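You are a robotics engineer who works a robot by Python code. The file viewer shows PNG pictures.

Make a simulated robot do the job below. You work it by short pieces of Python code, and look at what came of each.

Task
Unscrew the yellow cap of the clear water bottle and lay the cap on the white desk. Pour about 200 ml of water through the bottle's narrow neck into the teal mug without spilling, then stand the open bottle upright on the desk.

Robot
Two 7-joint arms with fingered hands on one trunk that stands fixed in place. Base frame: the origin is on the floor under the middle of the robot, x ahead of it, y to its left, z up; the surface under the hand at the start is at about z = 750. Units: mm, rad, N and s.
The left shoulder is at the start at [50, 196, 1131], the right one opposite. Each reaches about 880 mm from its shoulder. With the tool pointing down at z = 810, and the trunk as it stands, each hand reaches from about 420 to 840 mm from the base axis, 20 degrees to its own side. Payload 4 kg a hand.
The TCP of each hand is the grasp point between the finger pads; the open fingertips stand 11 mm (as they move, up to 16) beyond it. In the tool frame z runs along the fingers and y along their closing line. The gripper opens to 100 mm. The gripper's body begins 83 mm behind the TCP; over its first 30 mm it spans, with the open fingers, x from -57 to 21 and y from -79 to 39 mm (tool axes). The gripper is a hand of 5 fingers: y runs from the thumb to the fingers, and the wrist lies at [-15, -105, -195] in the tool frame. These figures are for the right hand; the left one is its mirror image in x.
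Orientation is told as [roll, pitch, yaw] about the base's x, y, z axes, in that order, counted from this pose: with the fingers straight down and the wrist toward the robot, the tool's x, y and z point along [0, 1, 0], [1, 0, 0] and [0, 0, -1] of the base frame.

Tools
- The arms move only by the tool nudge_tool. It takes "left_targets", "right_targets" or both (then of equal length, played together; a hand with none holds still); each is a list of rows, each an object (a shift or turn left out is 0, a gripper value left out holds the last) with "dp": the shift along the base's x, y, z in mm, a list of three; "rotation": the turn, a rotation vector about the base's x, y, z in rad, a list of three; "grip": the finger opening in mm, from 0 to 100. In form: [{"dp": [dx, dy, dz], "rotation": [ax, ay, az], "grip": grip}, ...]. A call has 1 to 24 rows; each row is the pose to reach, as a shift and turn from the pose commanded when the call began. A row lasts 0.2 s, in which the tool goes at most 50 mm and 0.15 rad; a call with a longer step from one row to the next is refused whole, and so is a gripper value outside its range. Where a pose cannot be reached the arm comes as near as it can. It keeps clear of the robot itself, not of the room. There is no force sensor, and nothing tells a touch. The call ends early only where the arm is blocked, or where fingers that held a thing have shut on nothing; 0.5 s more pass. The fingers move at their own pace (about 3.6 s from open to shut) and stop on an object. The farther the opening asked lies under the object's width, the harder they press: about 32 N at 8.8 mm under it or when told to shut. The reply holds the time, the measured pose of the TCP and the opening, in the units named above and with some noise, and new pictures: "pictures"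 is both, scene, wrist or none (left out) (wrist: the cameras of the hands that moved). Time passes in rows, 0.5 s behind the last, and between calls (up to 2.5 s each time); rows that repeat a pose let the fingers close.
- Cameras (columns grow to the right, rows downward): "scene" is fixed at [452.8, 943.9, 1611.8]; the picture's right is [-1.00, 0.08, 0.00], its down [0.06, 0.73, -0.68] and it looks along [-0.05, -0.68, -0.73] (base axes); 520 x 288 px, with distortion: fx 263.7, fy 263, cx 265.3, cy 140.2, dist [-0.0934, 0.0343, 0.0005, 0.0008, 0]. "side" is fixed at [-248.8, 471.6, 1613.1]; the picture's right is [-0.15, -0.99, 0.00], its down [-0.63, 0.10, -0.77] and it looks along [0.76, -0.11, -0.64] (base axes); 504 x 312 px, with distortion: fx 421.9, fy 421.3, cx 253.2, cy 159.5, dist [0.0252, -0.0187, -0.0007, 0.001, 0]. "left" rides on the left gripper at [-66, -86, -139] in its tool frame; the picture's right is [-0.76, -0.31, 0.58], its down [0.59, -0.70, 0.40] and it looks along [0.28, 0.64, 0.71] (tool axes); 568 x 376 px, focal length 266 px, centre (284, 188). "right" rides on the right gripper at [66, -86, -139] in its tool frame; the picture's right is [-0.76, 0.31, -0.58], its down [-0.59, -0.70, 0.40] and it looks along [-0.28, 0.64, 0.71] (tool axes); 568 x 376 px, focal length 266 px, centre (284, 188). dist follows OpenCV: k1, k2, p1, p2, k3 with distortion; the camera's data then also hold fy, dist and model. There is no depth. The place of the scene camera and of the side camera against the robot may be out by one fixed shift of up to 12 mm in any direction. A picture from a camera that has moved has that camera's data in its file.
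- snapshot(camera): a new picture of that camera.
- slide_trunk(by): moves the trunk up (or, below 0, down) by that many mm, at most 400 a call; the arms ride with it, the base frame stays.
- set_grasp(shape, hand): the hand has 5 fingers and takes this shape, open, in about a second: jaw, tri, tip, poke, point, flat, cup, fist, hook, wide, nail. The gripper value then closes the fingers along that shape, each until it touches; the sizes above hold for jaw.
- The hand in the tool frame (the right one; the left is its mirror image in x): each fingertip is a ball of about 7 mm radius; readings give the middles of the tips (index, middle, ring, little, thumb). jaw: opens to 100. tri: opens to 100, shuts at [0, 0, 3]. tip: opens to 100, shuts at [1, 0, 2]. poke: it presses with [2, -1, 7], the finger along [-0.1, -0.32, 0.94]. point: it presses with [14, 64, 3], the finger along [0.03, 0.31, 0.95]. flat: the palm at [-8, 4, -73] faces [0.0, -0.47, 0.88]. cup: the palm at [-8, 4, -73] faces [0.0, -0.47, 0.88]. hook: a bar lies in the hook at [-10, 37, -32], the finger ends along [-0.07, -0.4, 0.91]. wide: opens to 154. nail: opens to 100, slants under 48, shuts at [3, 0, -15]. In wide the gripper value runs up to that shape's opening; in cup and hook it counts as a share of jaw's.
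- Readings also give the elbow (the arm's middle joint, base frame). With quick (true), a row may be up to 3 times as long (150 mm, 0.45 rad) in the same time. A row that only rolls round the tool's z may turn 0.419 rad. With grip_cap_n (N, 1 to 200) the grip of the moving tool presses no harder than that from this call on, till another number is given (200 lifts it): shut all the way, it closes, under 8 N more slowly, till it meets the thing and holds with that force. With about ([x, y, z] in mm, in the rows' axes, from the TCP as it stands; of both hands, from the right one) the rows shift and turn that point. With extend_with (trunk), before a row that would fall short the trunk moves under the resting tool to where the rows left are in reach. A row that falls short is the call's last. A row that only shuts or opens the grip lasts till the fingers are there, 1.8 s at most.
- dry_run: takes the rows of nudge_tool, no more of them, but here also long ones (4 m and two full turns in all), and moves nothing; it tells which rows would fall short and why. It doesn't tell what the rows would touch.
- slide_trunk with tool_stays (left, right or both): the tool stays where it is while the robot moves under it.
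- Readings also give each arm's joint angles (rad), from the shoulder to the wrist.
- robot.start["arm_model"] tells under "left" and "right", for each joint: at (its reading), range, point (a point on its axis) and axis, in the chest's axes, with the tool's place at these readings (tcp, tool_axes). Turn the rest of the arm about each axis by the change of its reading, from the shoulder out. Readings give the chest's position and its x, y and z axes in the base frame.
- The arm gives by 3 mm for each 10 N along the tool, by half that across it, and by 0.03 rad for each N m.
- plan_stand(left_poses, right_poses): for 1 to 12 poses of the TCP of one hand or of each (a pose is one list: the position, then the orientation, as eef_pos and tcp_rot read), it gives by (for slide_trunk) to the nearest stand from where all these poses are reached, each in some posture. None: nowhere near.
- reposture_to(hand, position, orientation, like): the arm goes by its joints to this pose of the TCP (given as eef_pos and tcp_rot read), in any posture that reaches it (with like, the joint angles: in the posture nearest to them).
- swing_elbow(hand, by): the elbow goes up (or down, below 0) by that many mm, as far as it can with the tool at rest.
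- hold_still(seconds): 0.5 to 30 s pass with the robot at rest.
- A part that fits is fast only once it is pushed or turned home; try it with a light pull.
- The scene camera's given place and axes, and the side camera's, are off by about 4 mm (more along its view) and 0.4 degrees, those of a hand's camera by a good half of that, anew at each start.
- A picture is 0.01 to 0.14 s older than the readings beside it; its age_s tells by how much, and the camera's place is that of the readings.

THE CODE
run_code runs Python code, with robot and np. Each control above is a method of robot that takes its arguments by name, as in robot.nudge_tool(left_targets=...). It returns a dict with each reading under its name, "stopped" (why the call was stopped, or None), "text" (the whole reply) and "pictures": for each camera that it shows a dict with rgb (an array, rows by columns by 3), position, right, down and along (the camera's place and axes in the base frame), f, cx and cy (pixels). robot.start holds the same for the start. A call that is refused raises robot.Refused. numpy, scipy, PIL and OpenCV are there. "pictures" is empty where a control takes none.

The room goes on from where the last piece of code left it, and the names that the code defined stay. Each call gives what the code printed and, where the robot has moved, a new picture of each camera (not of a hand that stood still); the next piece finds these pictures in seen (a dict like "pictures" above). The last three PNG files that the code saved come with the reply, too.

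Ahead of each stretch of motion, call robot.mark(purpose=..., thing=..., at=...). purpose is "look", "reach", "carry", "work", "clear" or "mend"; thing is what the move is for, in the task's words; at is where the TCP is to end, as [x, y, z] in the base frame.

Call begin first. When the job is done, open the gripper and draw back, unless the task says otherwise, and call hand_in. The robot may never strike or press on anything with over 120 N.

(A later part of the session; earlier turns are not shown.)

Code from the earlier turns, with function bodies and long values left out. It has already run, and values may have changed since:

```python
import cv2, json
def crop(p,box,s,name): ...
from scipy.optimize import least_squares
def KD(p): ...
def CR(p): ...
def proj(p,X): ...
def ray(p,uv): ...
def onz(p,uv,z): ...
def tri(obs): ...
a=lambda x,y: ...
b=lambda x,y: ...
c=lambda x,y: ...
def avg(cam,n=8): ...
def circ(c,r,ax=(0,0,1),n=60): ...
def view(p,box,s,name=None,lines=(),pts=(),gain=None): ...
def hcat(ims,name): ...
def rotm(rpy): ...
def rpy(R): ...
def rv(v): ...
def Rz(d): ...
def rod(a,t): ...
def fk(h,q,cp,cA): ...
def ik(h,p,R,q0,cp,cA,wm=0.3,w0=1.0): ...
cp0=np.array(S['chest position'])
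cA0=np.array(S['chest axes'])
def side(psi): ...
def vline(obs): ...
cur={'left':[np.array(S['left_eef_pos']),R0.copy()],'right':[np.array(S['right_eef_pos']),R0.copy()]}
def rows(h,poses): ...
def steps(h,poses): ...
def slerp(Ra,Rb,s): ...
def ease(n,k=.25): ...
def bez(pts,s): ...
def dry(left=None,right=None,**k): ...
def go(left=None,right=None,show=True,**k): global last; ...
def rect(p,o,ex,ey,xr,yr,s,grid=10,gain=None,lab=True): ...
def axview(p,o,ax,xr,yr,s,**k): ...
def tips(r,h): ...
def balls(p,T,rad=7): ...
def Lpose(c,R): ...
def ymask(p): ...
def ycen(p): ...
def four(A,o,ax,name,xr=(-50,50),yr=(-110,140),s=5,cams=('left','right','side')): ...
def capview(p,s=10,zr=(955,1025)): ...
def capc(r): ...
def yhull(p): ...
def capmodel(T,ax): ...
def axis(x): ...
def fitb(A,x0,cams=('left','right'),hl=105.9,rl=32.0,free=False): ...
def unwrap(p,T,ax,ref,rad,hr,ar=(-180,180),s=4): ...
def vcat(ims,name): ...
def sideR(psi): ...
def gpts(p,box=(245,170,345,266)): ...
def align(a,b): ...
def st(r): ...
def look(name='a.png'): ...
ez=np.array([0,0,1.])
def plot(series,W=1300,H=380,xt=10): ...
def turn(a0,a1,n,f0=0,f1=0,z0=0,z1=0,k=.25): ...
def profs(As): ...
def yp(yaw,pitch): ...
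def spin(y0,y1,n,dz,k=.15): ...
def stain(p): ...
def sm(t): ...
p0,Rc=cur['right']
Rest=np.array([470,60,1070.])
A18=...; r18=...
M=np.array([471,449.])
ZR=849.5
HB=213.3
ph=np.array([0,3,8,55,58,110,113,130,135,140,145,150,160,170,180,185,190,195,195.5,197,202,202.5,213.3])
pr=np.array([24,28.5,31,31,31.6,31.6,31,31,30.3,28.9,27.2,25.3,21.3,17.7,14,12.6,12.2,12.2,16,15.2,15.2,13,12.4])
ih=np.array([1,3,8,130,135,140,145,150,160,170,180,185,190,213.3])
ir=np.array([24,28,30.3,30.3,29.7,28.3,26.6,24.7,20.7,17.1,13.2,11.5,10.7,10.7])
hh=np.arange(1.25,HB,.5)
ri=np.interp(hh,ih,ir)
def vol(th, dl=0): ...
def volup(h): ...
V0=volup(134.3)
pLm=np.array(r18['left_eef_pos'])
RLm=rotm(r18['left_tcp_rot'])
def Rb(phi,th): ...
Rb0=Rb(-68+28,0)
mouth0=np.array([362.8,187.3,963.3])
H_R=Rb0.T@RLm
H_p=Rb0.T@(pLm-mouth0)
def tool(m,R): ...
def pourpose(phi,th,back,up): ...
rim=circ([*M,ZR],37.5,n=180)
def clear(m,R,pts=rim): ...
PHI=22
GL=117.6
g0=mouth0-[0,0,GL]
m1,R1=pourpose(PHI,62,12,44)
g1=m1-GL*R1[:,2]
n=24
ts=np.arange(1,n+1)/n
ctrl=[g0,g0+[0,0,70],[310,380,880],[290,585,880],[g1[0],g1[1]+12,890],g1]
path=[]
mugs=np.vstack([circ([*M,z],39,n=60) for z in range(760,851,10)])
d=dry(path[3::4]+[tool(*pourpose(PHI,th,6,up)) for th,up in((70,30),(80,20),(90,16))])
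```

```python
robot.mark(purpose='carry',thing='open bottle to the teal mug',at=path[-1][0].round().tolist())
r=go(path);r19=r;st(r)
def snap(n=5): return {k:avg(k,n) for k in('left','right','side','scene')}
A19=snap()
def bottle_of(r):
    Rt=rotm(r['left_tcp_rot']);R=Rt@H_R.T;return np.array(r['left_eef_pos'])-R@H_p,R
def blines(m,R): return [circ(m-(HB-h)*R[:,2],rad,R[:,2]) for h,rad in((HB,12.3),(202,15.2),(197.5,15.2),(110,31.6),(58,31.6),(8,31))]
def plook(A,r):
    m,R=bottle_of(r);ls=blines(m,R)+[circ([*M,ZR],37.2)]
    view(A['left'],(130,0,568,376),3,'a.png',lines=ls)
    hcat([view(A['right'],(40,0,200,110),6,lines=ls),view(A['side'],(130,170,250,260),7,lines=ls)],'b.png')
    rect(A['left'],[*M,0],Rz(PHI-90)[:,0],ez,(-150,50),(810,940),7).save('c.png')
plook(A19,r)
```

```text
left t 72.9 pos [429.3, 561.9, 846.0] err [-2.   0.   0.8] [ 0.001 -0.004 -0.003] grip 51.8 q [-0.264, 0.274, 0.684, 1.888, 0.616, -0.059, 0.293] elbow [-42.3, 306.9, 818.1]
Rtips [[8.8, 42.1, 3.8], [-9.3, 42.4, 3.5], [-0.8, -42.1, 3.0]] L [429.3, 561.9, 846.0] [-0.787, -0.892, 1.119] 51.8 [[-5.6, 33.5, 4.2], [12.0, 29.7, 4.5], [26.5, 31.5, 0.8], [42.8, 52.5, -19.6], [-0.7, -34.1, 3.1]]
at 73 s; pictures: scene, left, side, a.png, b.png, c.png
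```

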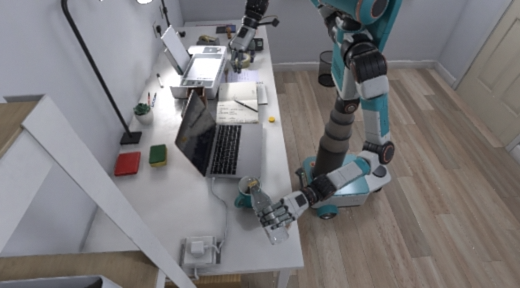

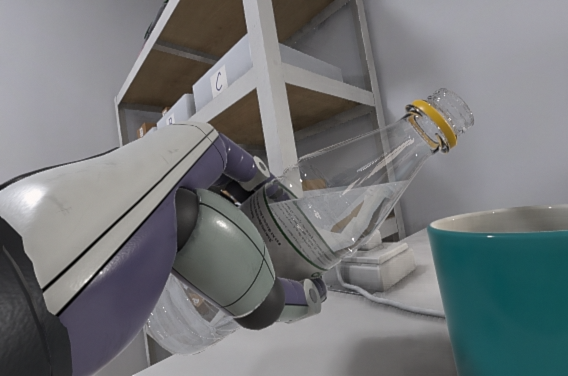

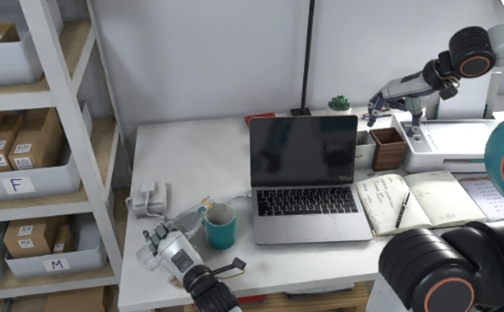

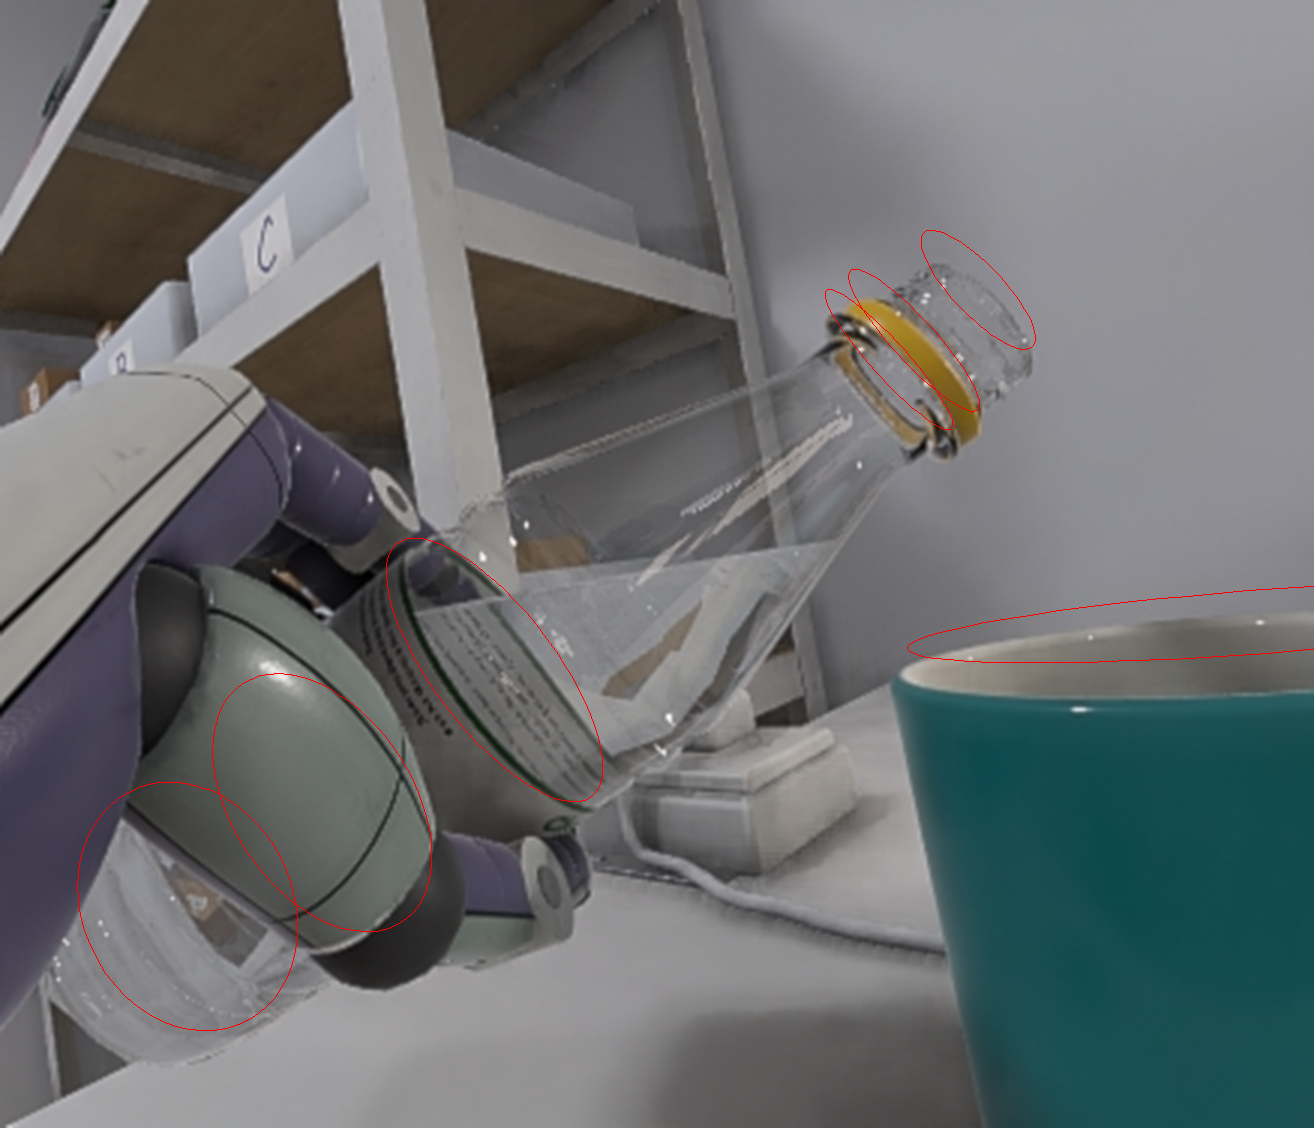

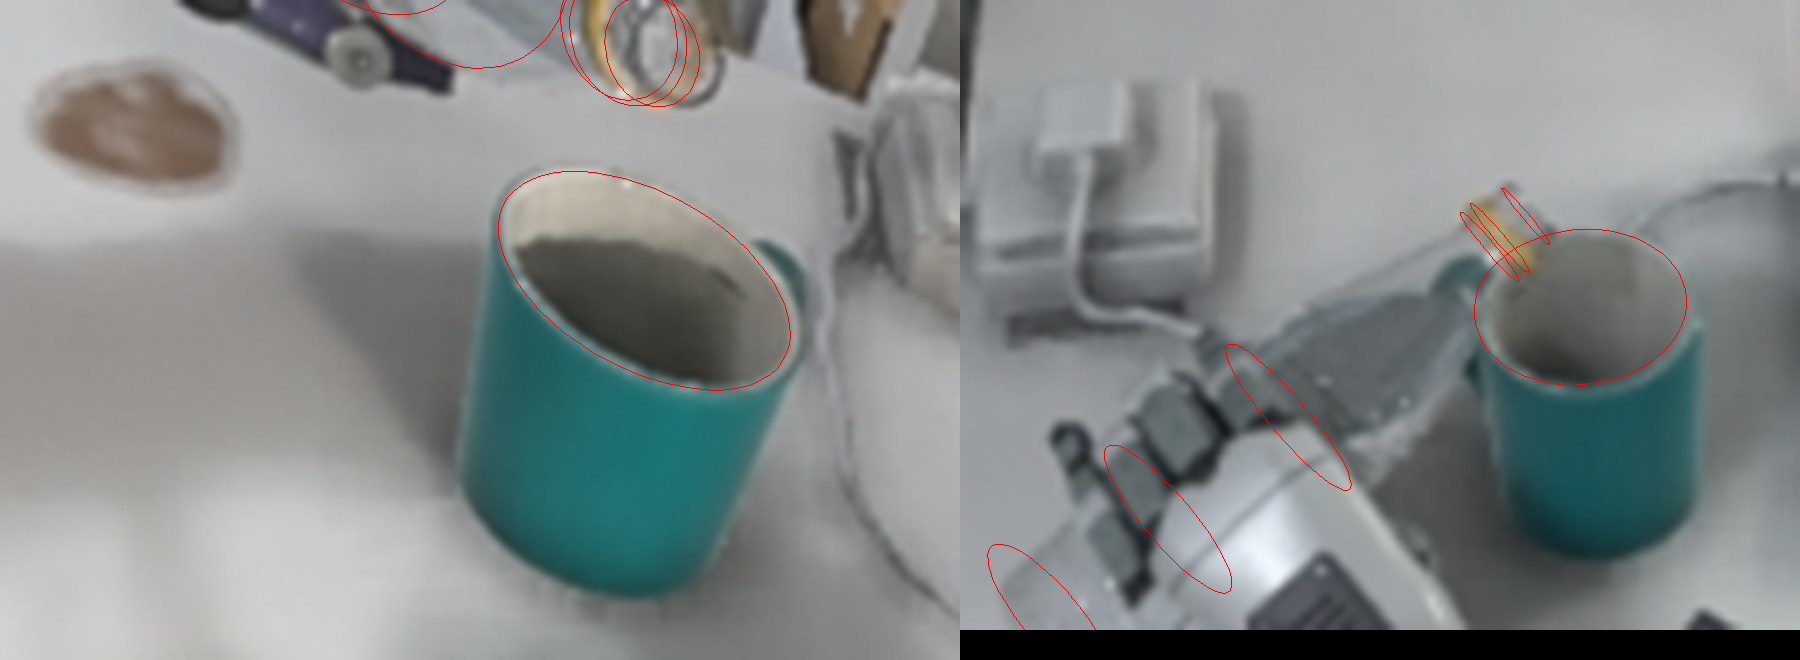

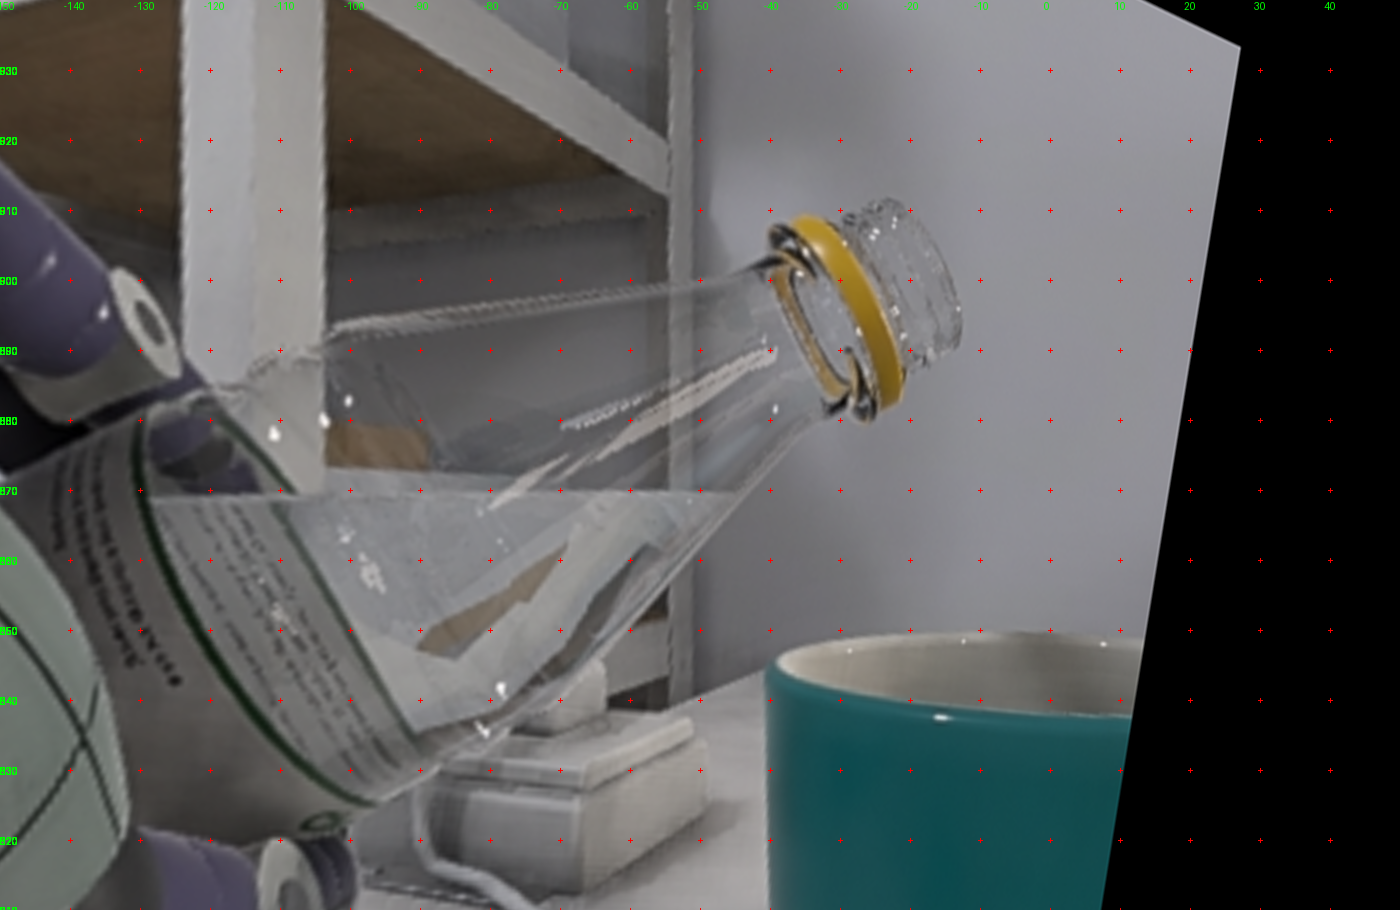

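```python
def band(p):
    rgb=cv2.resize(p['rgb'],None,fx=4,fy=4,interpolation=cv2.INTER_CUBIC);h=cv2.cvtColor(rgb,cv2.COLOR_RGB2HSV)
    m=((h[...,0]>15)&(h[...,0]<32)&(h[...,1]>125)&(h[...,2]>45)).astype(np.uint8);m[:,:380*4]=0;m[190*4:]=0
    m=cv2.morphologyEx(m,cv2.MORPH_OPEN,np.ones((5,5),np.uint8));n,l,s_,ce_=cv2.connectedComponentsWithStats(m);i=1+np.argmax(s_[1:,4]);return (np.argwhere(l==i)[:,::-1]+.5)/4
def gring(p,m,ax):
    # trace the dark green line on the near side of the label
    ref=p['position']-m;u=ref-ax*(ref@ax);u/=np.linalg.norm(u);v=np.cross(ax,u);out=[];f=p['rgb'].astype(np.float32)
    for a_ in np.radians(np.arange(-66,67,4)):
        hs=np.arange(105,115,.1);X=m-(HB-hs)[:,None]*ax+31.6*(np.cos(a_)*u+np.sin(a_)*v);uv=proj(p,X).astype(np.float32)
        c_=cv2.remap(f,uv[None,:,0]-.5,uv[None,:,1]-.5,cv2.INTER_CUBIC)[0];g=(c_[:,1]-.5*(c_[:,0]+c_[:,2]))/(c_[:,1]+10);i=np.argmax(g)
        if g[i]>.08:out.append(uv[i])
    return np.array(out)
def fitopen(p,m,ax):
    bp=band(p);x=np.r_[m,0,0];e1=np.cross(ax,p['position']-m);e1/=np.linalg.norm(e1);e2=np.cross(ax,e1)
    def AX(x): a_=ax+x[3]*e1+x[4]*e2;return a_/np.linalg.norm(a_)
    d=np.diff(proj(p,[m-20*ax,m]),axis=0)[0];d/=np.linalg.norm(d);D=np.array([np.cos(t)*d+np.sin(t)*np.array([-d[1],d[0]]) for t in np.radians(np.arange(-90,91,15))]);H=(bp@D.T).max(0)
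    for it in range(2):
        g=gring(p,x[:3],AX(x))
        def f(x):
            a_=AX(x);uv=proj(p,np.vstack([circ(x[:3]-(HB-h)*a_,15.05,a_,120) for h in(201.6,197.9)]));ug=proj(p,circ(x[:3]-(HB-110.3)*a_,31.6,a_,3000))
            return np.r_[(uv@D.T).max(0)-H,np.linalg.norm(g[:,None]-ug[None],axis=2).min(1)]
        s=least_squares(f,x,loss='soft_l1',f_scale=.4,x_scale=[1,1,1,.01,.01]);x=s.x
    return x[:3],AX(x),np.median(np.abs(s.fun))
print(fitopen(A18['left'],mouth0,ez))
m,R=bottle_of(r19);mf,af,e=fitopen(A19['left'],m+[4,0,-3],R[:,2]);print(m,R[:,2],mf,af,e,np.degrees(np.arccos(af[2])),Rz(PHI-90).T@(mf-[*M,0]))
def level(p,mf,af,name='c.png',extra=()):
    hd=np.array([af[0],af[1],0]);hd/=np.linalg.norm(hd);return rect(p,[mf[0],mf[1],0],hd,ez,(-130,40),(815,925),9,grid=5)
def held(mf,af,z):
    th=np.degrees(np.arccos(af[2]));return vol(th,z-(mf[2]-10.7*np.sin(np.radians(th))))
print(held(mf,af,869.7),A19['left']['position'])
Rf=rv(align(R[:,2],af))@R
view(A19['left'],(130,0,568,376),3,'a.png',lines=blines(mf,Rf)+[circ([472,450,845.5],37.2)])
hcat([view(A19['right'],(80,0,200,110),6,lines=blines(mf,Rf)),view(A19['scene'],(225,165,305,255),9,lines=blines(mf,Rf)+[circ([472,450,845.5],37.2)])],'b.png')
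```

```text
(array([365.182, 185.897, 963.277]), array([ 0.027, -0.029,  0.999]), np.float64(0.23368173578421667))
[461.866 465.371 905.167] [ 0.327 -0.82   0.47 ] [470.75  468.091 902.189] [ 0.407 -0.789  0.46 ] 0.28650237664097844 62.62846624912607 [-17.794   6.919 902.189]
382.8242458635587 [312.1 435.  868.1]
at 73 s; pictures: a.png, b.png
```

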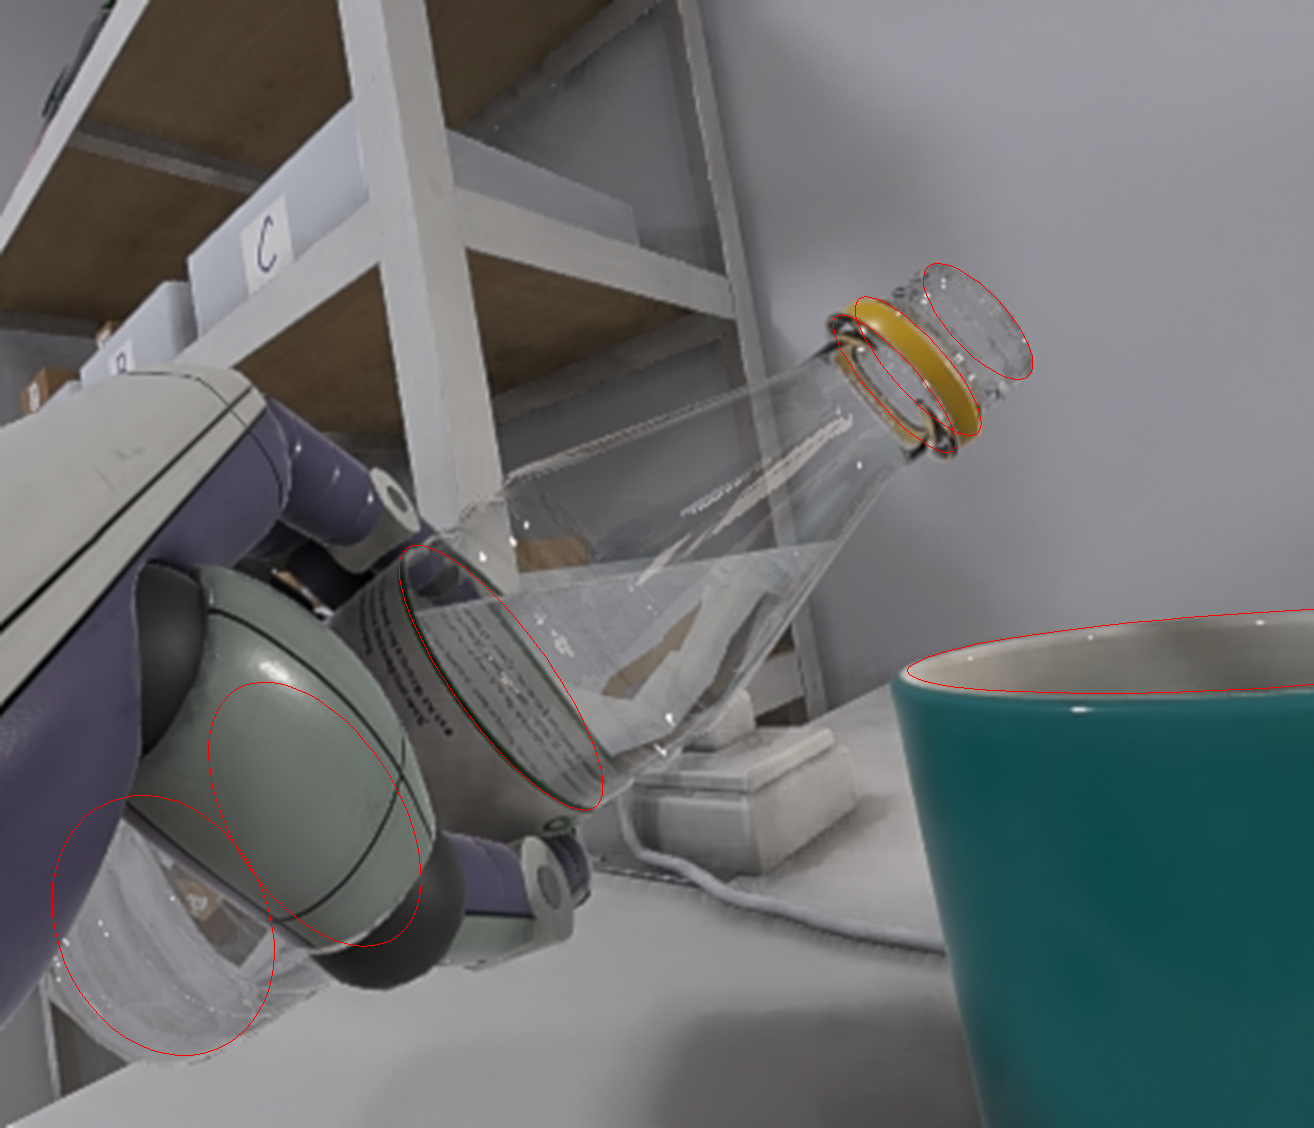

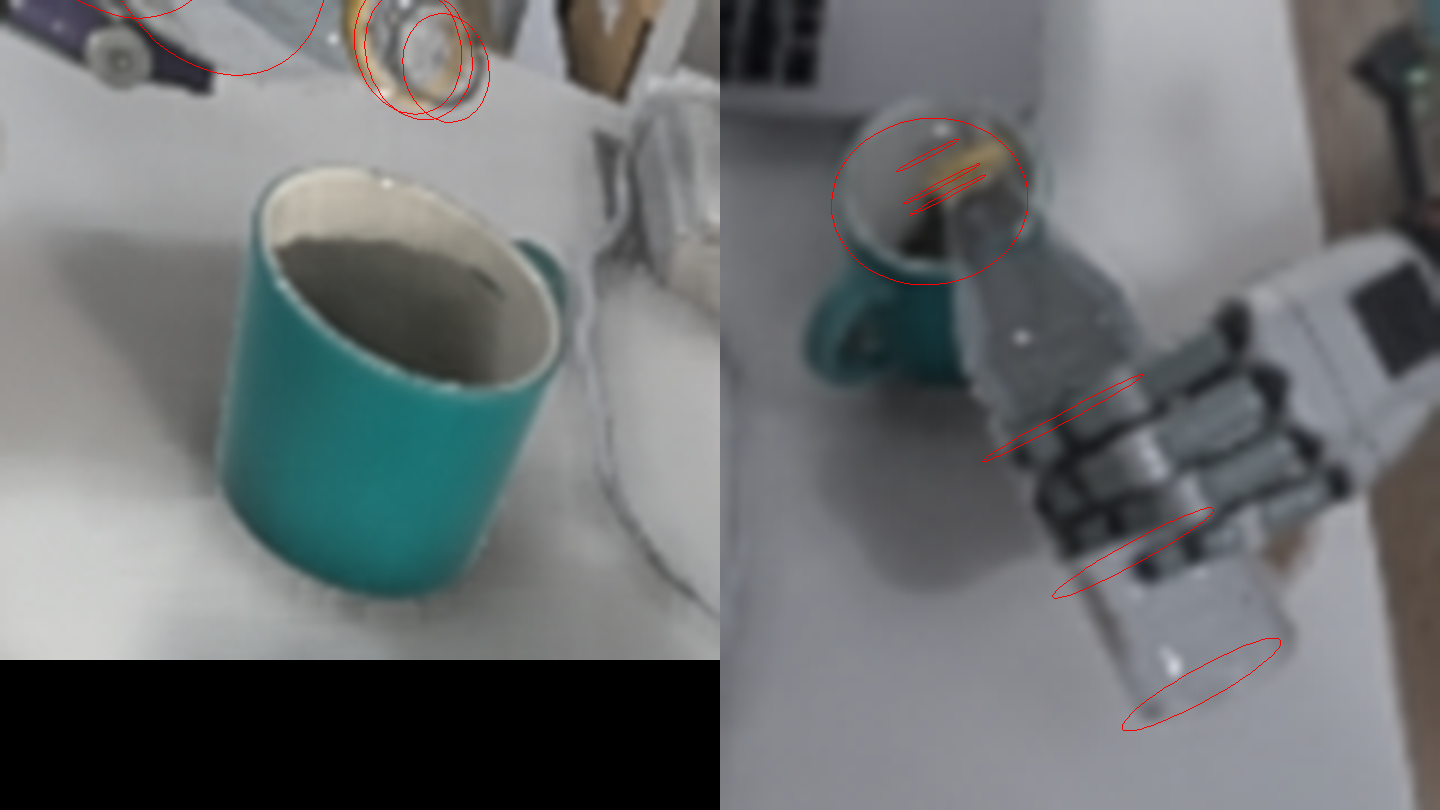

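```python
M=np.array([471.5,449.5]);ZR=846.
def fitc(p,m,ax):
    mf,af,e=fitopen(p,m,ax);v=mf-p['position'];v-=af*(v@af);v/=np.linalg.norm(v);a2=af-.036*v;return mf-2.6*v,a2/np.linalg.norm(a2),mf,af
mc,ac,mf,af=fitc(A19['left'],mf,af);PHI=np.degrees(np.arctan2(ac[1],ac[0]))+90;th0=np.degrees(np.arccos(ac[2]));Rn=Rb(PHI,th0);print(mc,PHI,th0,held(mc,ac,869.7))
H_R=Rn.T@cur['left'][1];H_p=Rn.T@(cur['left'][0]-mc)
lip0=mc+12.3*Rn[:,0];print(Rz(PHI-90).T@(lip0-[*M,ZR]))
def pp(th): return pourpose(PHI,th,np.interp(th,[62,74,90],[11,6,7]),np.interp(th,[62,68,74,80,86,90],[44,31,23,18,15,14]))
ths=np.r_[63.5,65.5,68.5,71.5,74.3,76.6,78.4,79.8,80.9,81.7,82.4,83,83.5,84,84.4,84.8,85.2,85.5]
path=[tool(*pp(t)) for t in ths];rim=circ([*M,ZR],37.5,n=180);print(steps('left',path),min(clear(*pp(t),rim) for t in ths))
d=dry(path)
if 'every row is in reach' in d['text']:
    robot.mark(purpose='work',thing='pour about 200 ml into the teal mug',at=path[-1][0].round().tolist())
    r=go(path,pictures='wrist');r20=r;st(r);P20=r['pictures']['left']
    m,R=bottle_of(r);mc,ac,mf,af=fitc(P20,m,R[:,2]);print(mc,np.degrees(np.arccos(ac[2])),Rz(PHI-90).T@(mc-[*M,ZR]),P20['position'])
    level(P20,mc,ac).save('a.png');print([(z,round(V0-held(mc,ac,z))) for z in range(860,880,2)])
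```

```text
[468.501 466.836 902.023] 24.981966339324487 62.806461982852056 382.4772585437638
[-11.359   4.603  45.082]
(np.float64(5.5270016684702785), 0.05235987755982997) 9.818219370674827
every row is in reach
left fingertips at the last pose, as now bent (base frame): [[444.0, 569.0, 889.0], [434.0, 584.0, 885.0], [426.0, 597.0, 886.0], [411.0, 609.0, 914.0], [412.0, 556.0, 831.0]]
left t 76.8 pos [424.8, 564.5, 861.3] err [-0.3  0.3  0.9] [-0.003  0.    -0.008] grip 38.0 q [-0.325, 0.34, 0.679, 1.941, 0.456, -0.058, 0.14] elbow [-61.3, 327.2, 833.1]
Rtips [[8.8, 42.1, 3.8], [-9.3, 42.4, 3.5], [-0.8, -42.1, 3.0]] L [424.8, 564.5, 861.3] [-0.134, -1.053, 0.567] 38.0 [[-5.3, 27.6, 3.6], [12.0, 24.8, 3.7], [28.2, 25.0, -0.1], [42.8, 52.5, -19.6], [-4.7, -35.8, 4.3]]
[467.143 454.429 882.846] 80.33322466469535 [-6.308 -1.867 36.846] [306.6 433.5 857.1]
[(860, 166), (862, 147), (864, 128), (866, 109), (868, 90), (870, 71), (872, 52), (874, 34), (876, 16), (878, -1)]
at 77 s; pictures: scene, left, side, a.png
```

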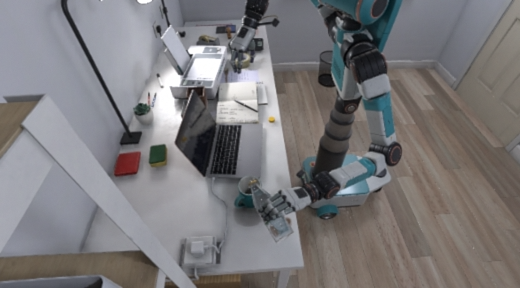

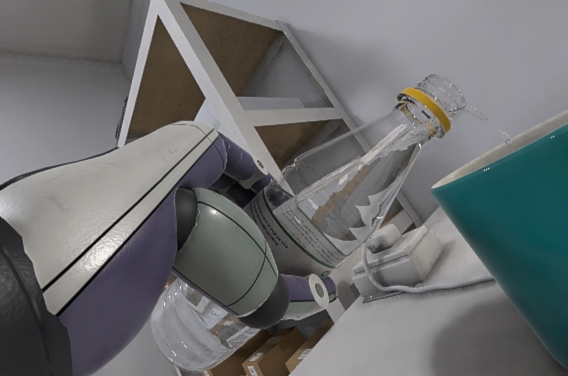

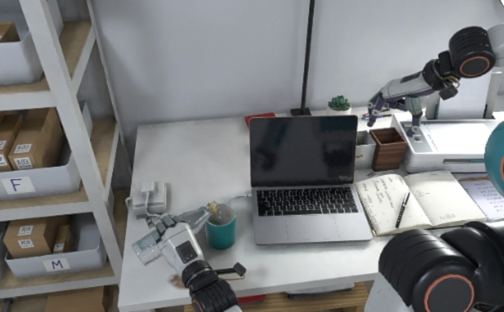

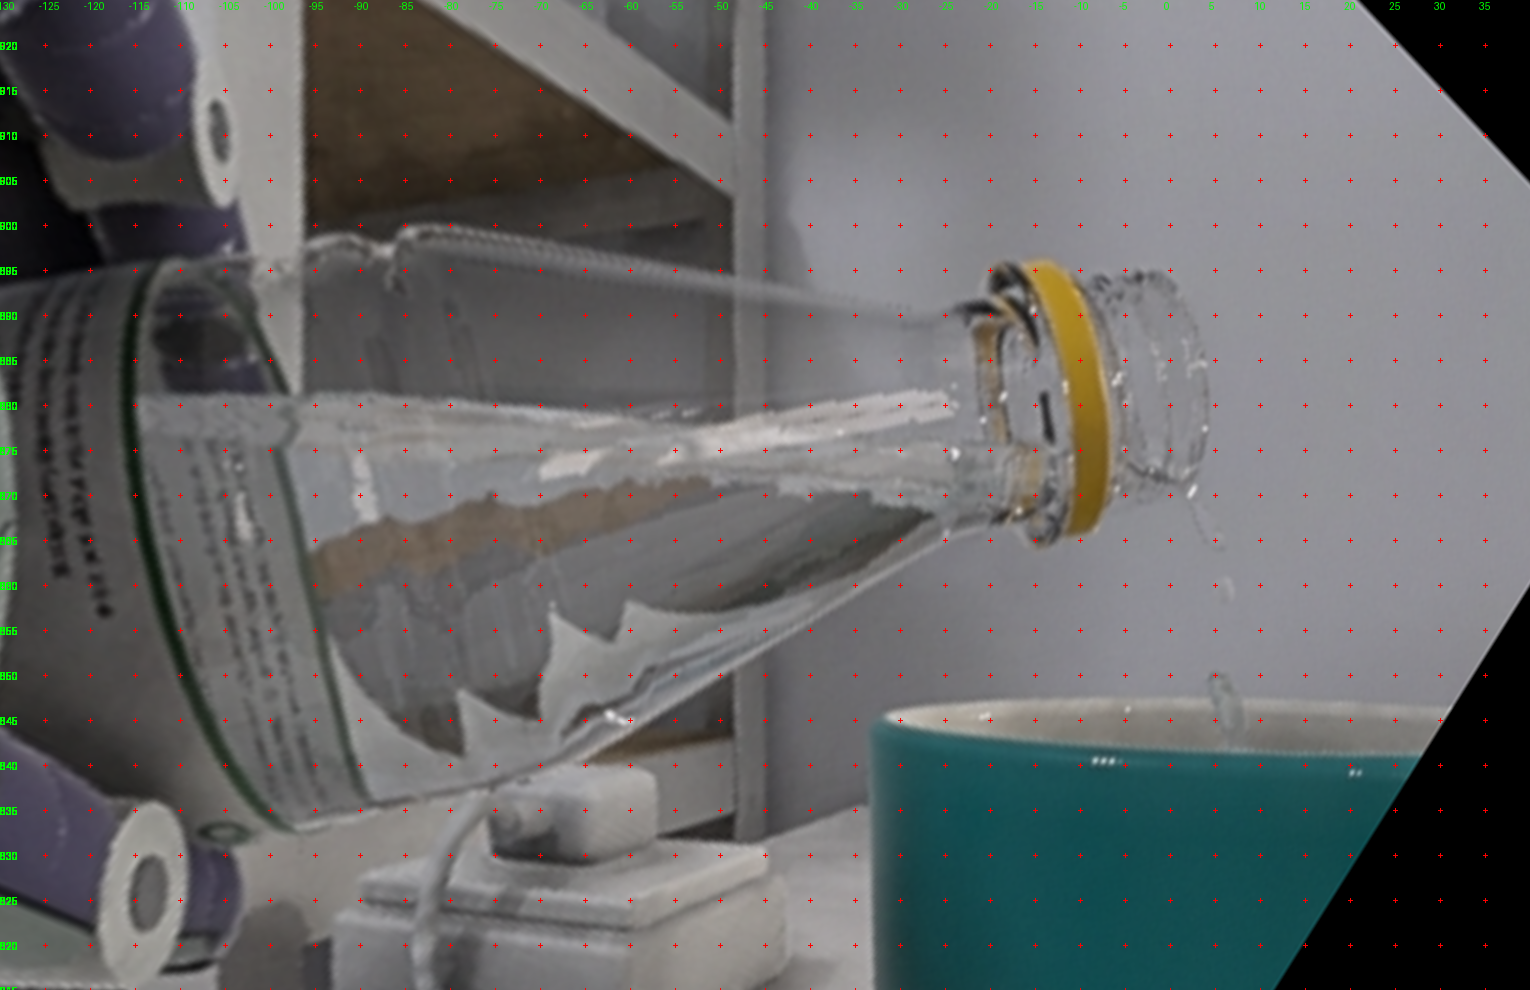

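```python
for i in range(3):
    s_=robot.snapshot(camera='left');p=s_['pictures']['left'];mc,ac,mf,af=fitc(p,mf,af);print(s_['text'][:80],mc,np.degrees(np.arccos(ac[2])).round(2),np.degrees(np.arctan2(ac[1],ac[0])).round(1),p['position'])
A21=snap(3);mc,ac,mf,af=fitc(A21['left'],mf,af);print(mc,np.degrees(np.arccos(ac[2])).round(2))
level(A21['left'],mc,ac).save('a.png');print([(z,round(V0-held(mc,ac,z))) for z in range(866,882,2)])
hcat([view(A21['right'],(40,0,200,110),5),view(A21['side'],(125,180,250,275),7)],'b.png')
view(A21['left'],(130,0,568,376),3,'c.png',lines=blines(mf,rv(align([0,0,1],af))));
```

```text
taken [467.43  454.5   882.969] 80.23 -64.7 [306.7 433.4 857.2]
taken [467.297 454.418 882.989] 80.19 -64.9 [306.7 433.4 857.2]
taken [467.282 454.426 883.01 ] 80.18 -64.9 [306.7 433.4 857.2]
[467.309 454.432 882.977] 80.26
[(866, 109), (868, 90), (870, 71), (872, 52), (874, 34), (876, 16), (878, -1), (880, -17)]
at 90 s; pictures: a.png, b.png, c.png
```

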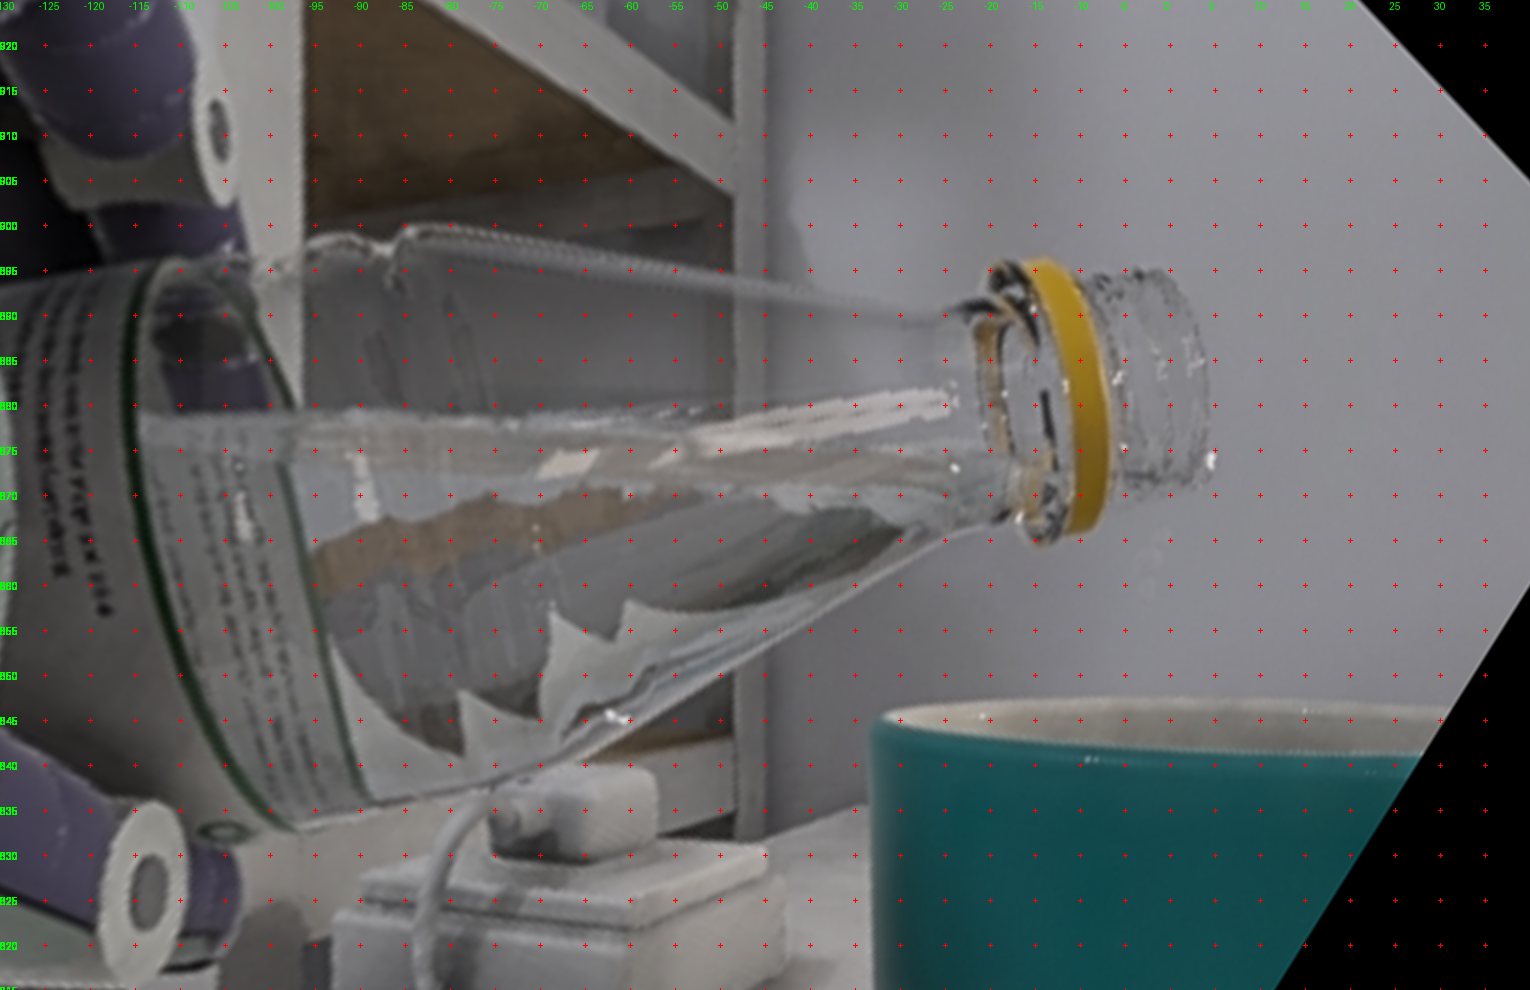

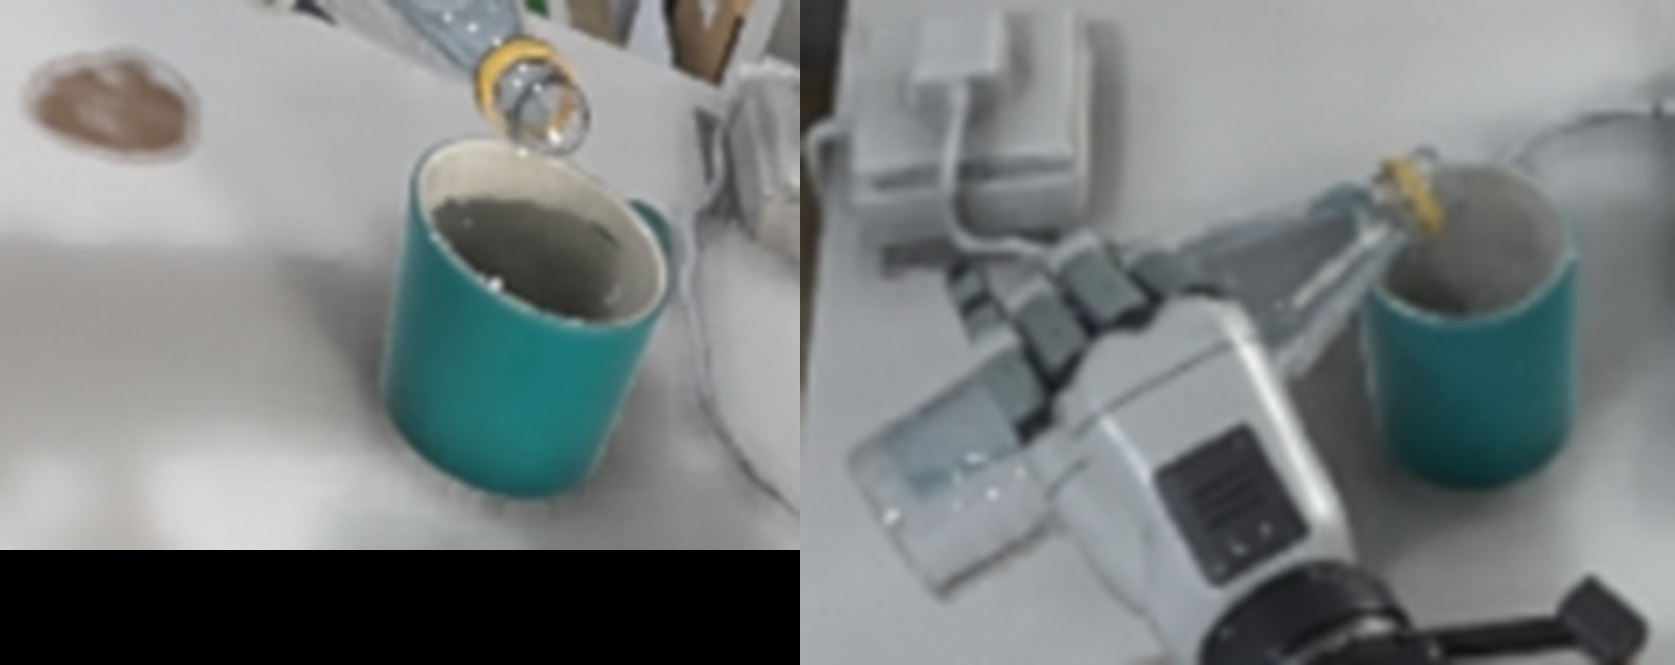

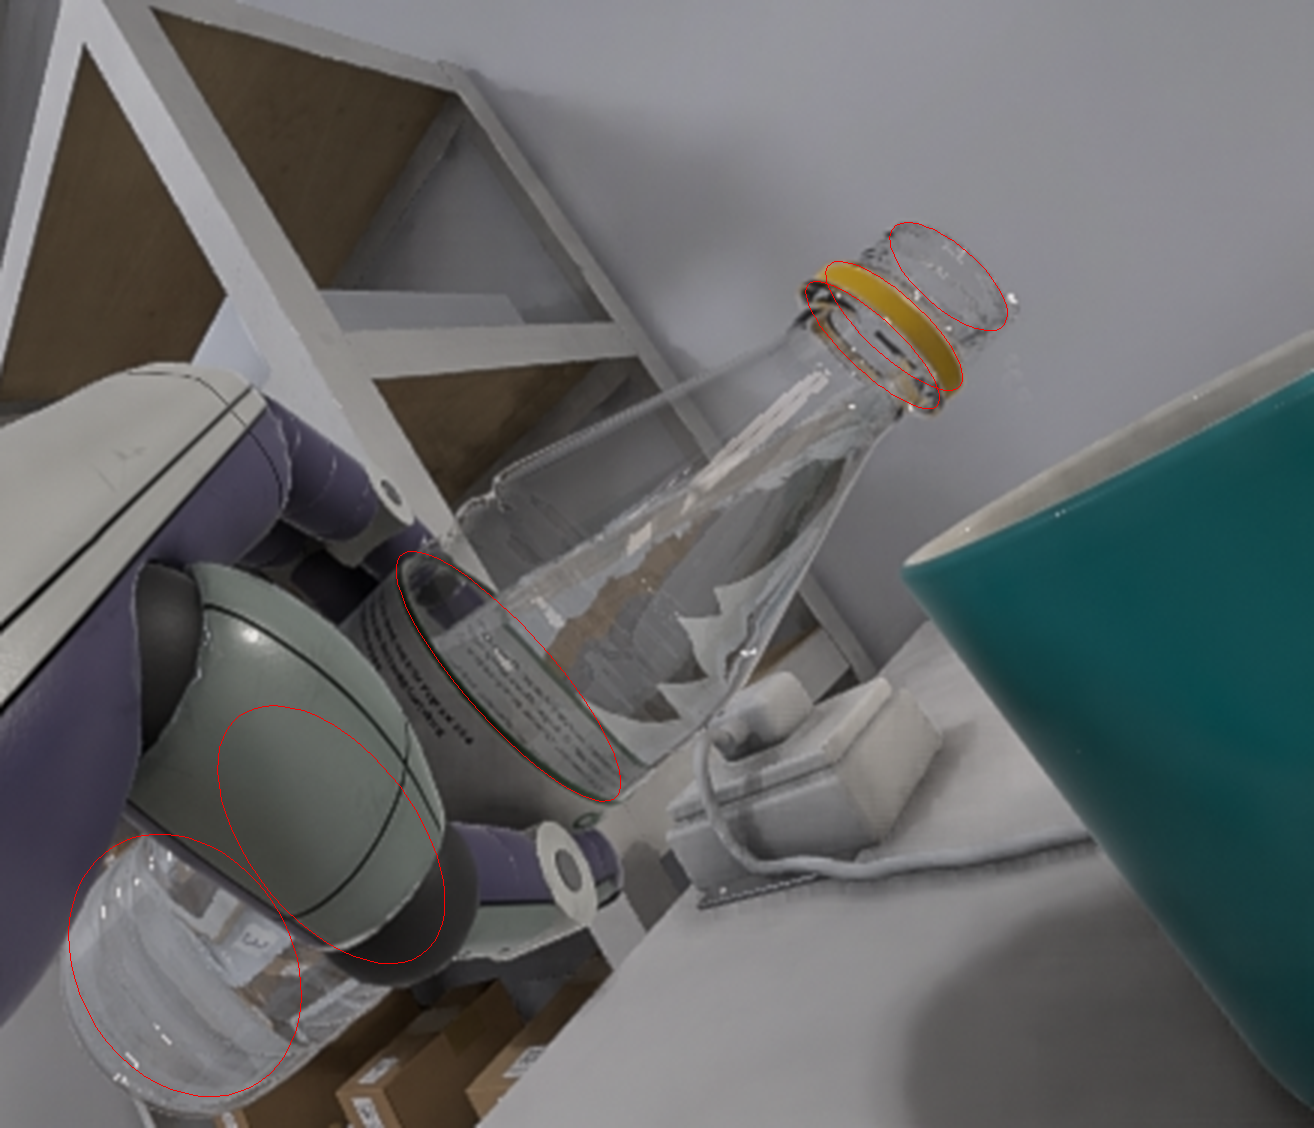

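```python
def reH(mc,ac):
    global H_R,H_p,PHI
    PHI=np.degrees(np.arctan2(ac[1],ac[0]))+90;th0=np.degrees(np.arccos(ac[2]));Rn=Rb(PHI,th0)
    H_R=Rn.T@cur['left'][1];H_p=Rn.T@(cur['left'][0]-mc);return th0,mc+12.3*Rn[:,0]
def tipto(th1,n,up=16,back=7,k=.2):
    th0,lip0=reH(mc,ac);lip1=np.array([*M,ZR+up])-back*Rz(PHI-90)[:,0];out=[]
    for s in ease(n,k):
        R=Rb(PHI,th0+(th1-th0)*s);out.append(tool(lip0+(lip1-lip0)*s-12.3*R[:,0],R))
    return out
def meas(p,r,name='a.png'):
    global mc,ac,mf,af
    m,R=bottle_of(r);mc,ac,mf,af=fitc(p,m,R[:,2]);th=np.degrees(np.arccos(ac[2]));print('mouth',Rz(PHI-90).T@(mc-[*M,ZR]),'tilt',th.round(2),'lip z',(mc[2]-10.7).round(1),'cam',p['position'],'final',round(V0-vol(th,2.8)))
    level(p,mc,ac).save(name);z0=int(mc[2]-12);print([(z,round(V0-held(mc,ac,z))) for z in range(z0,z0+20,2)])
path=tipto(84.8,7,17)
r=go(path,pictures='wrist');r22=r;st(r);meas(r['pictures']['left'],r)
```

```text
left t 91.5 pos [423.6, 569.3, 862.7] err [-1.6  1.4  0.7] [-0.    -0.004 -0.001] grip 38.0 q [-0.326, 0.349, 0.679, 1.939, 0.419, -0.054, 0.105] elbow [-61.8, 330.8, 831.3]
Rtips [[8.8, 42.1, 3.8], [-9.3, 42.4, 3.5], [-0.8, -42.1, 3.0]] L [423.6, 569.3, 862.7] [0.028, -1.063, 0.433] 38.0 [[-5.3, 27.6, 3.6], [12.0, 24.8, 3.7], [28.2, 25.0, -0.1], [42.8, 52.5, -19.6], [-4.7, -35.8, 4.3]]
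mouth [-6.556  1.221 28.099] tilt 85.24 lip z 863.4 cam [308.2 435.6 852.2] final 126
[(862, 169), (864, 149), (866, 128), (868, 107), (870, 86), (872, 65), (874, 45), (876, 25), (878, 6), (880, -12)]
at 92 s; pictures: scene, left, side, a.png
```

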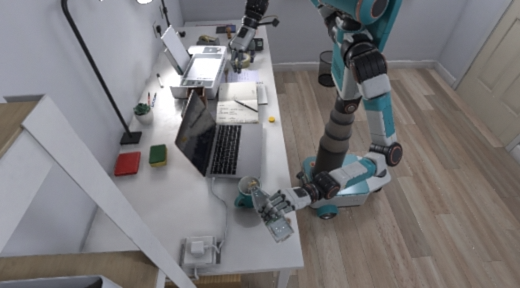

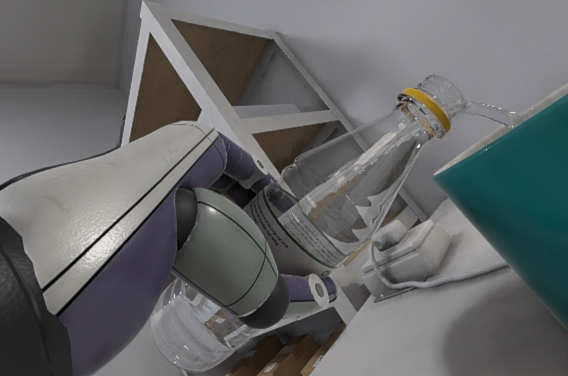

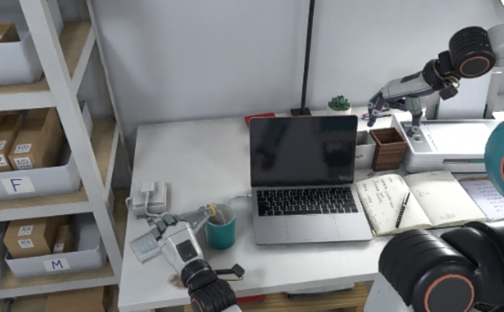

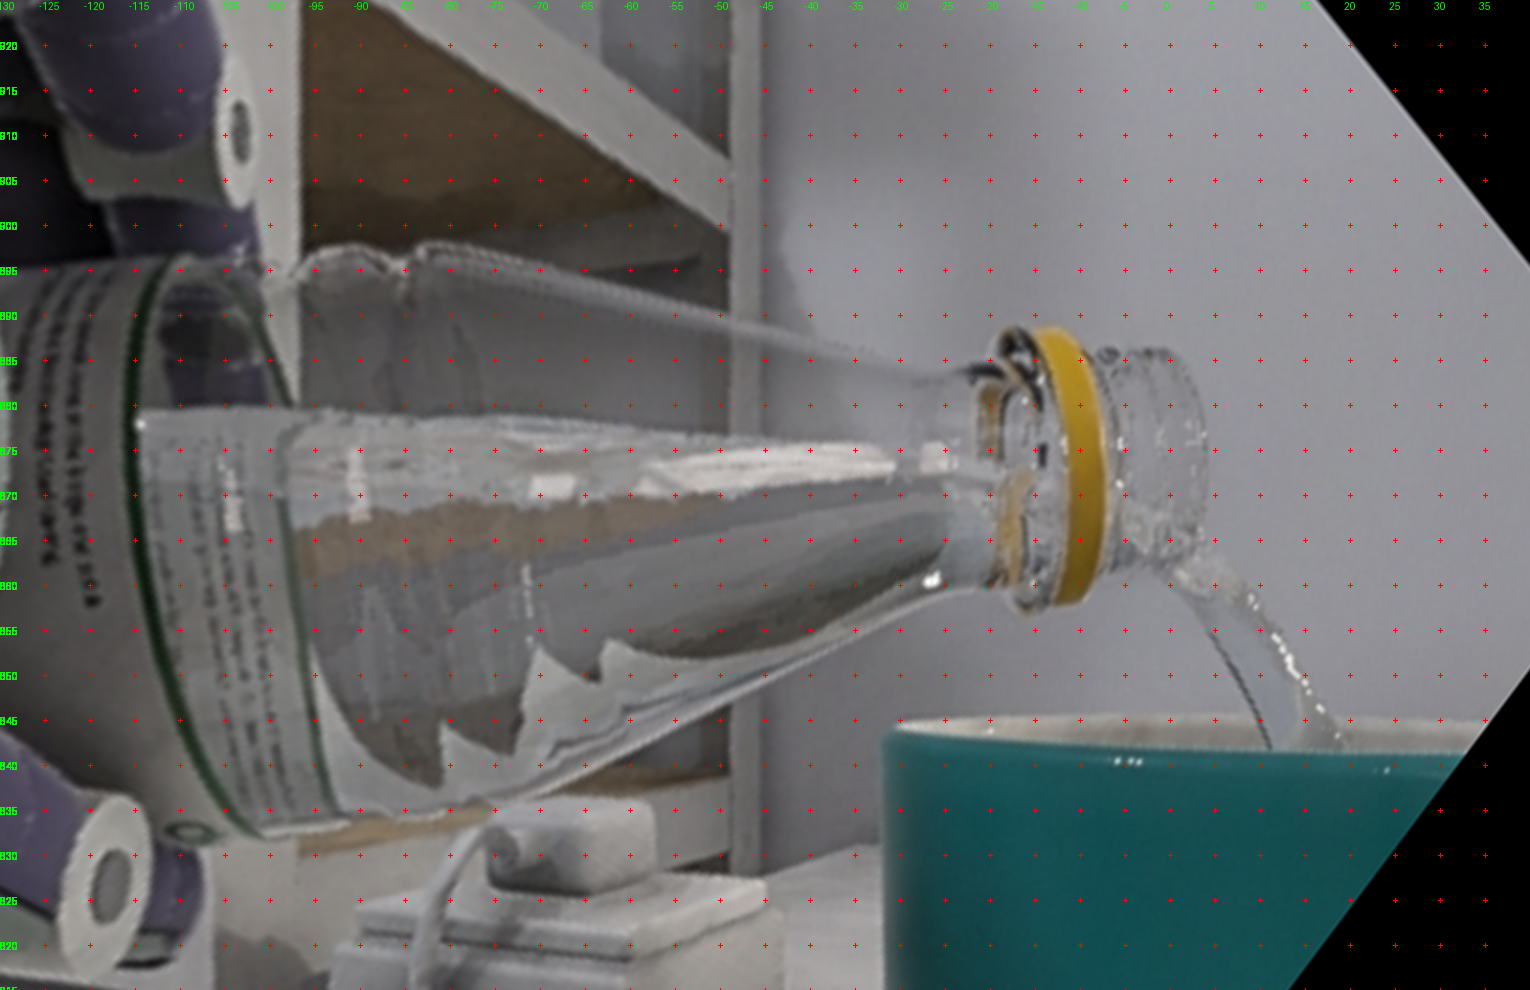

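```python
path=tipto(87.7,14,16,8,.05)
r=go(path,pictures='wrist');r23=r;st(r);meas(r['pictures']['left'],r)
```

```text
left t 98.5 pos [421.7, 570.3, 868.9] err [-1.4  0.8  1.5] [ 0.001 -0.002  0.001] grip 37.5 q [-0.34, 0.361, 0.688, 1.955, 0.405, -0.065, 0.091] elbow [-63.7, 333.8, 836.8]
Rtips [[8.8, 42.1, 3.8], [-9.3, 42.4, 3.5], [-0.8, -42.1, 3.0]] L [421.7, 570.3, 868.9] [0.119, -1.059, 0.356] 37.5 [[-5.3, 27.6, 3.6], [12.0, 24.8, 3.7], [28.2, 25.0, -0.1], [42.8, 52.5, -19.6], [-4.7, -35.8, 4.3]]
mouth [-10.841  -0.415  29.18 ] tilt 87.43 lip z 864.5 cam [304.5 439.1 855.5] final 175
[(863, 219), (865, 199), (867, 178), (869, 157), (871, 136), (873, 114), (875, 93), (877, 72), (879, 51), (881, 32)]
at 99 s; pictures: scene, left, side, a.png
```

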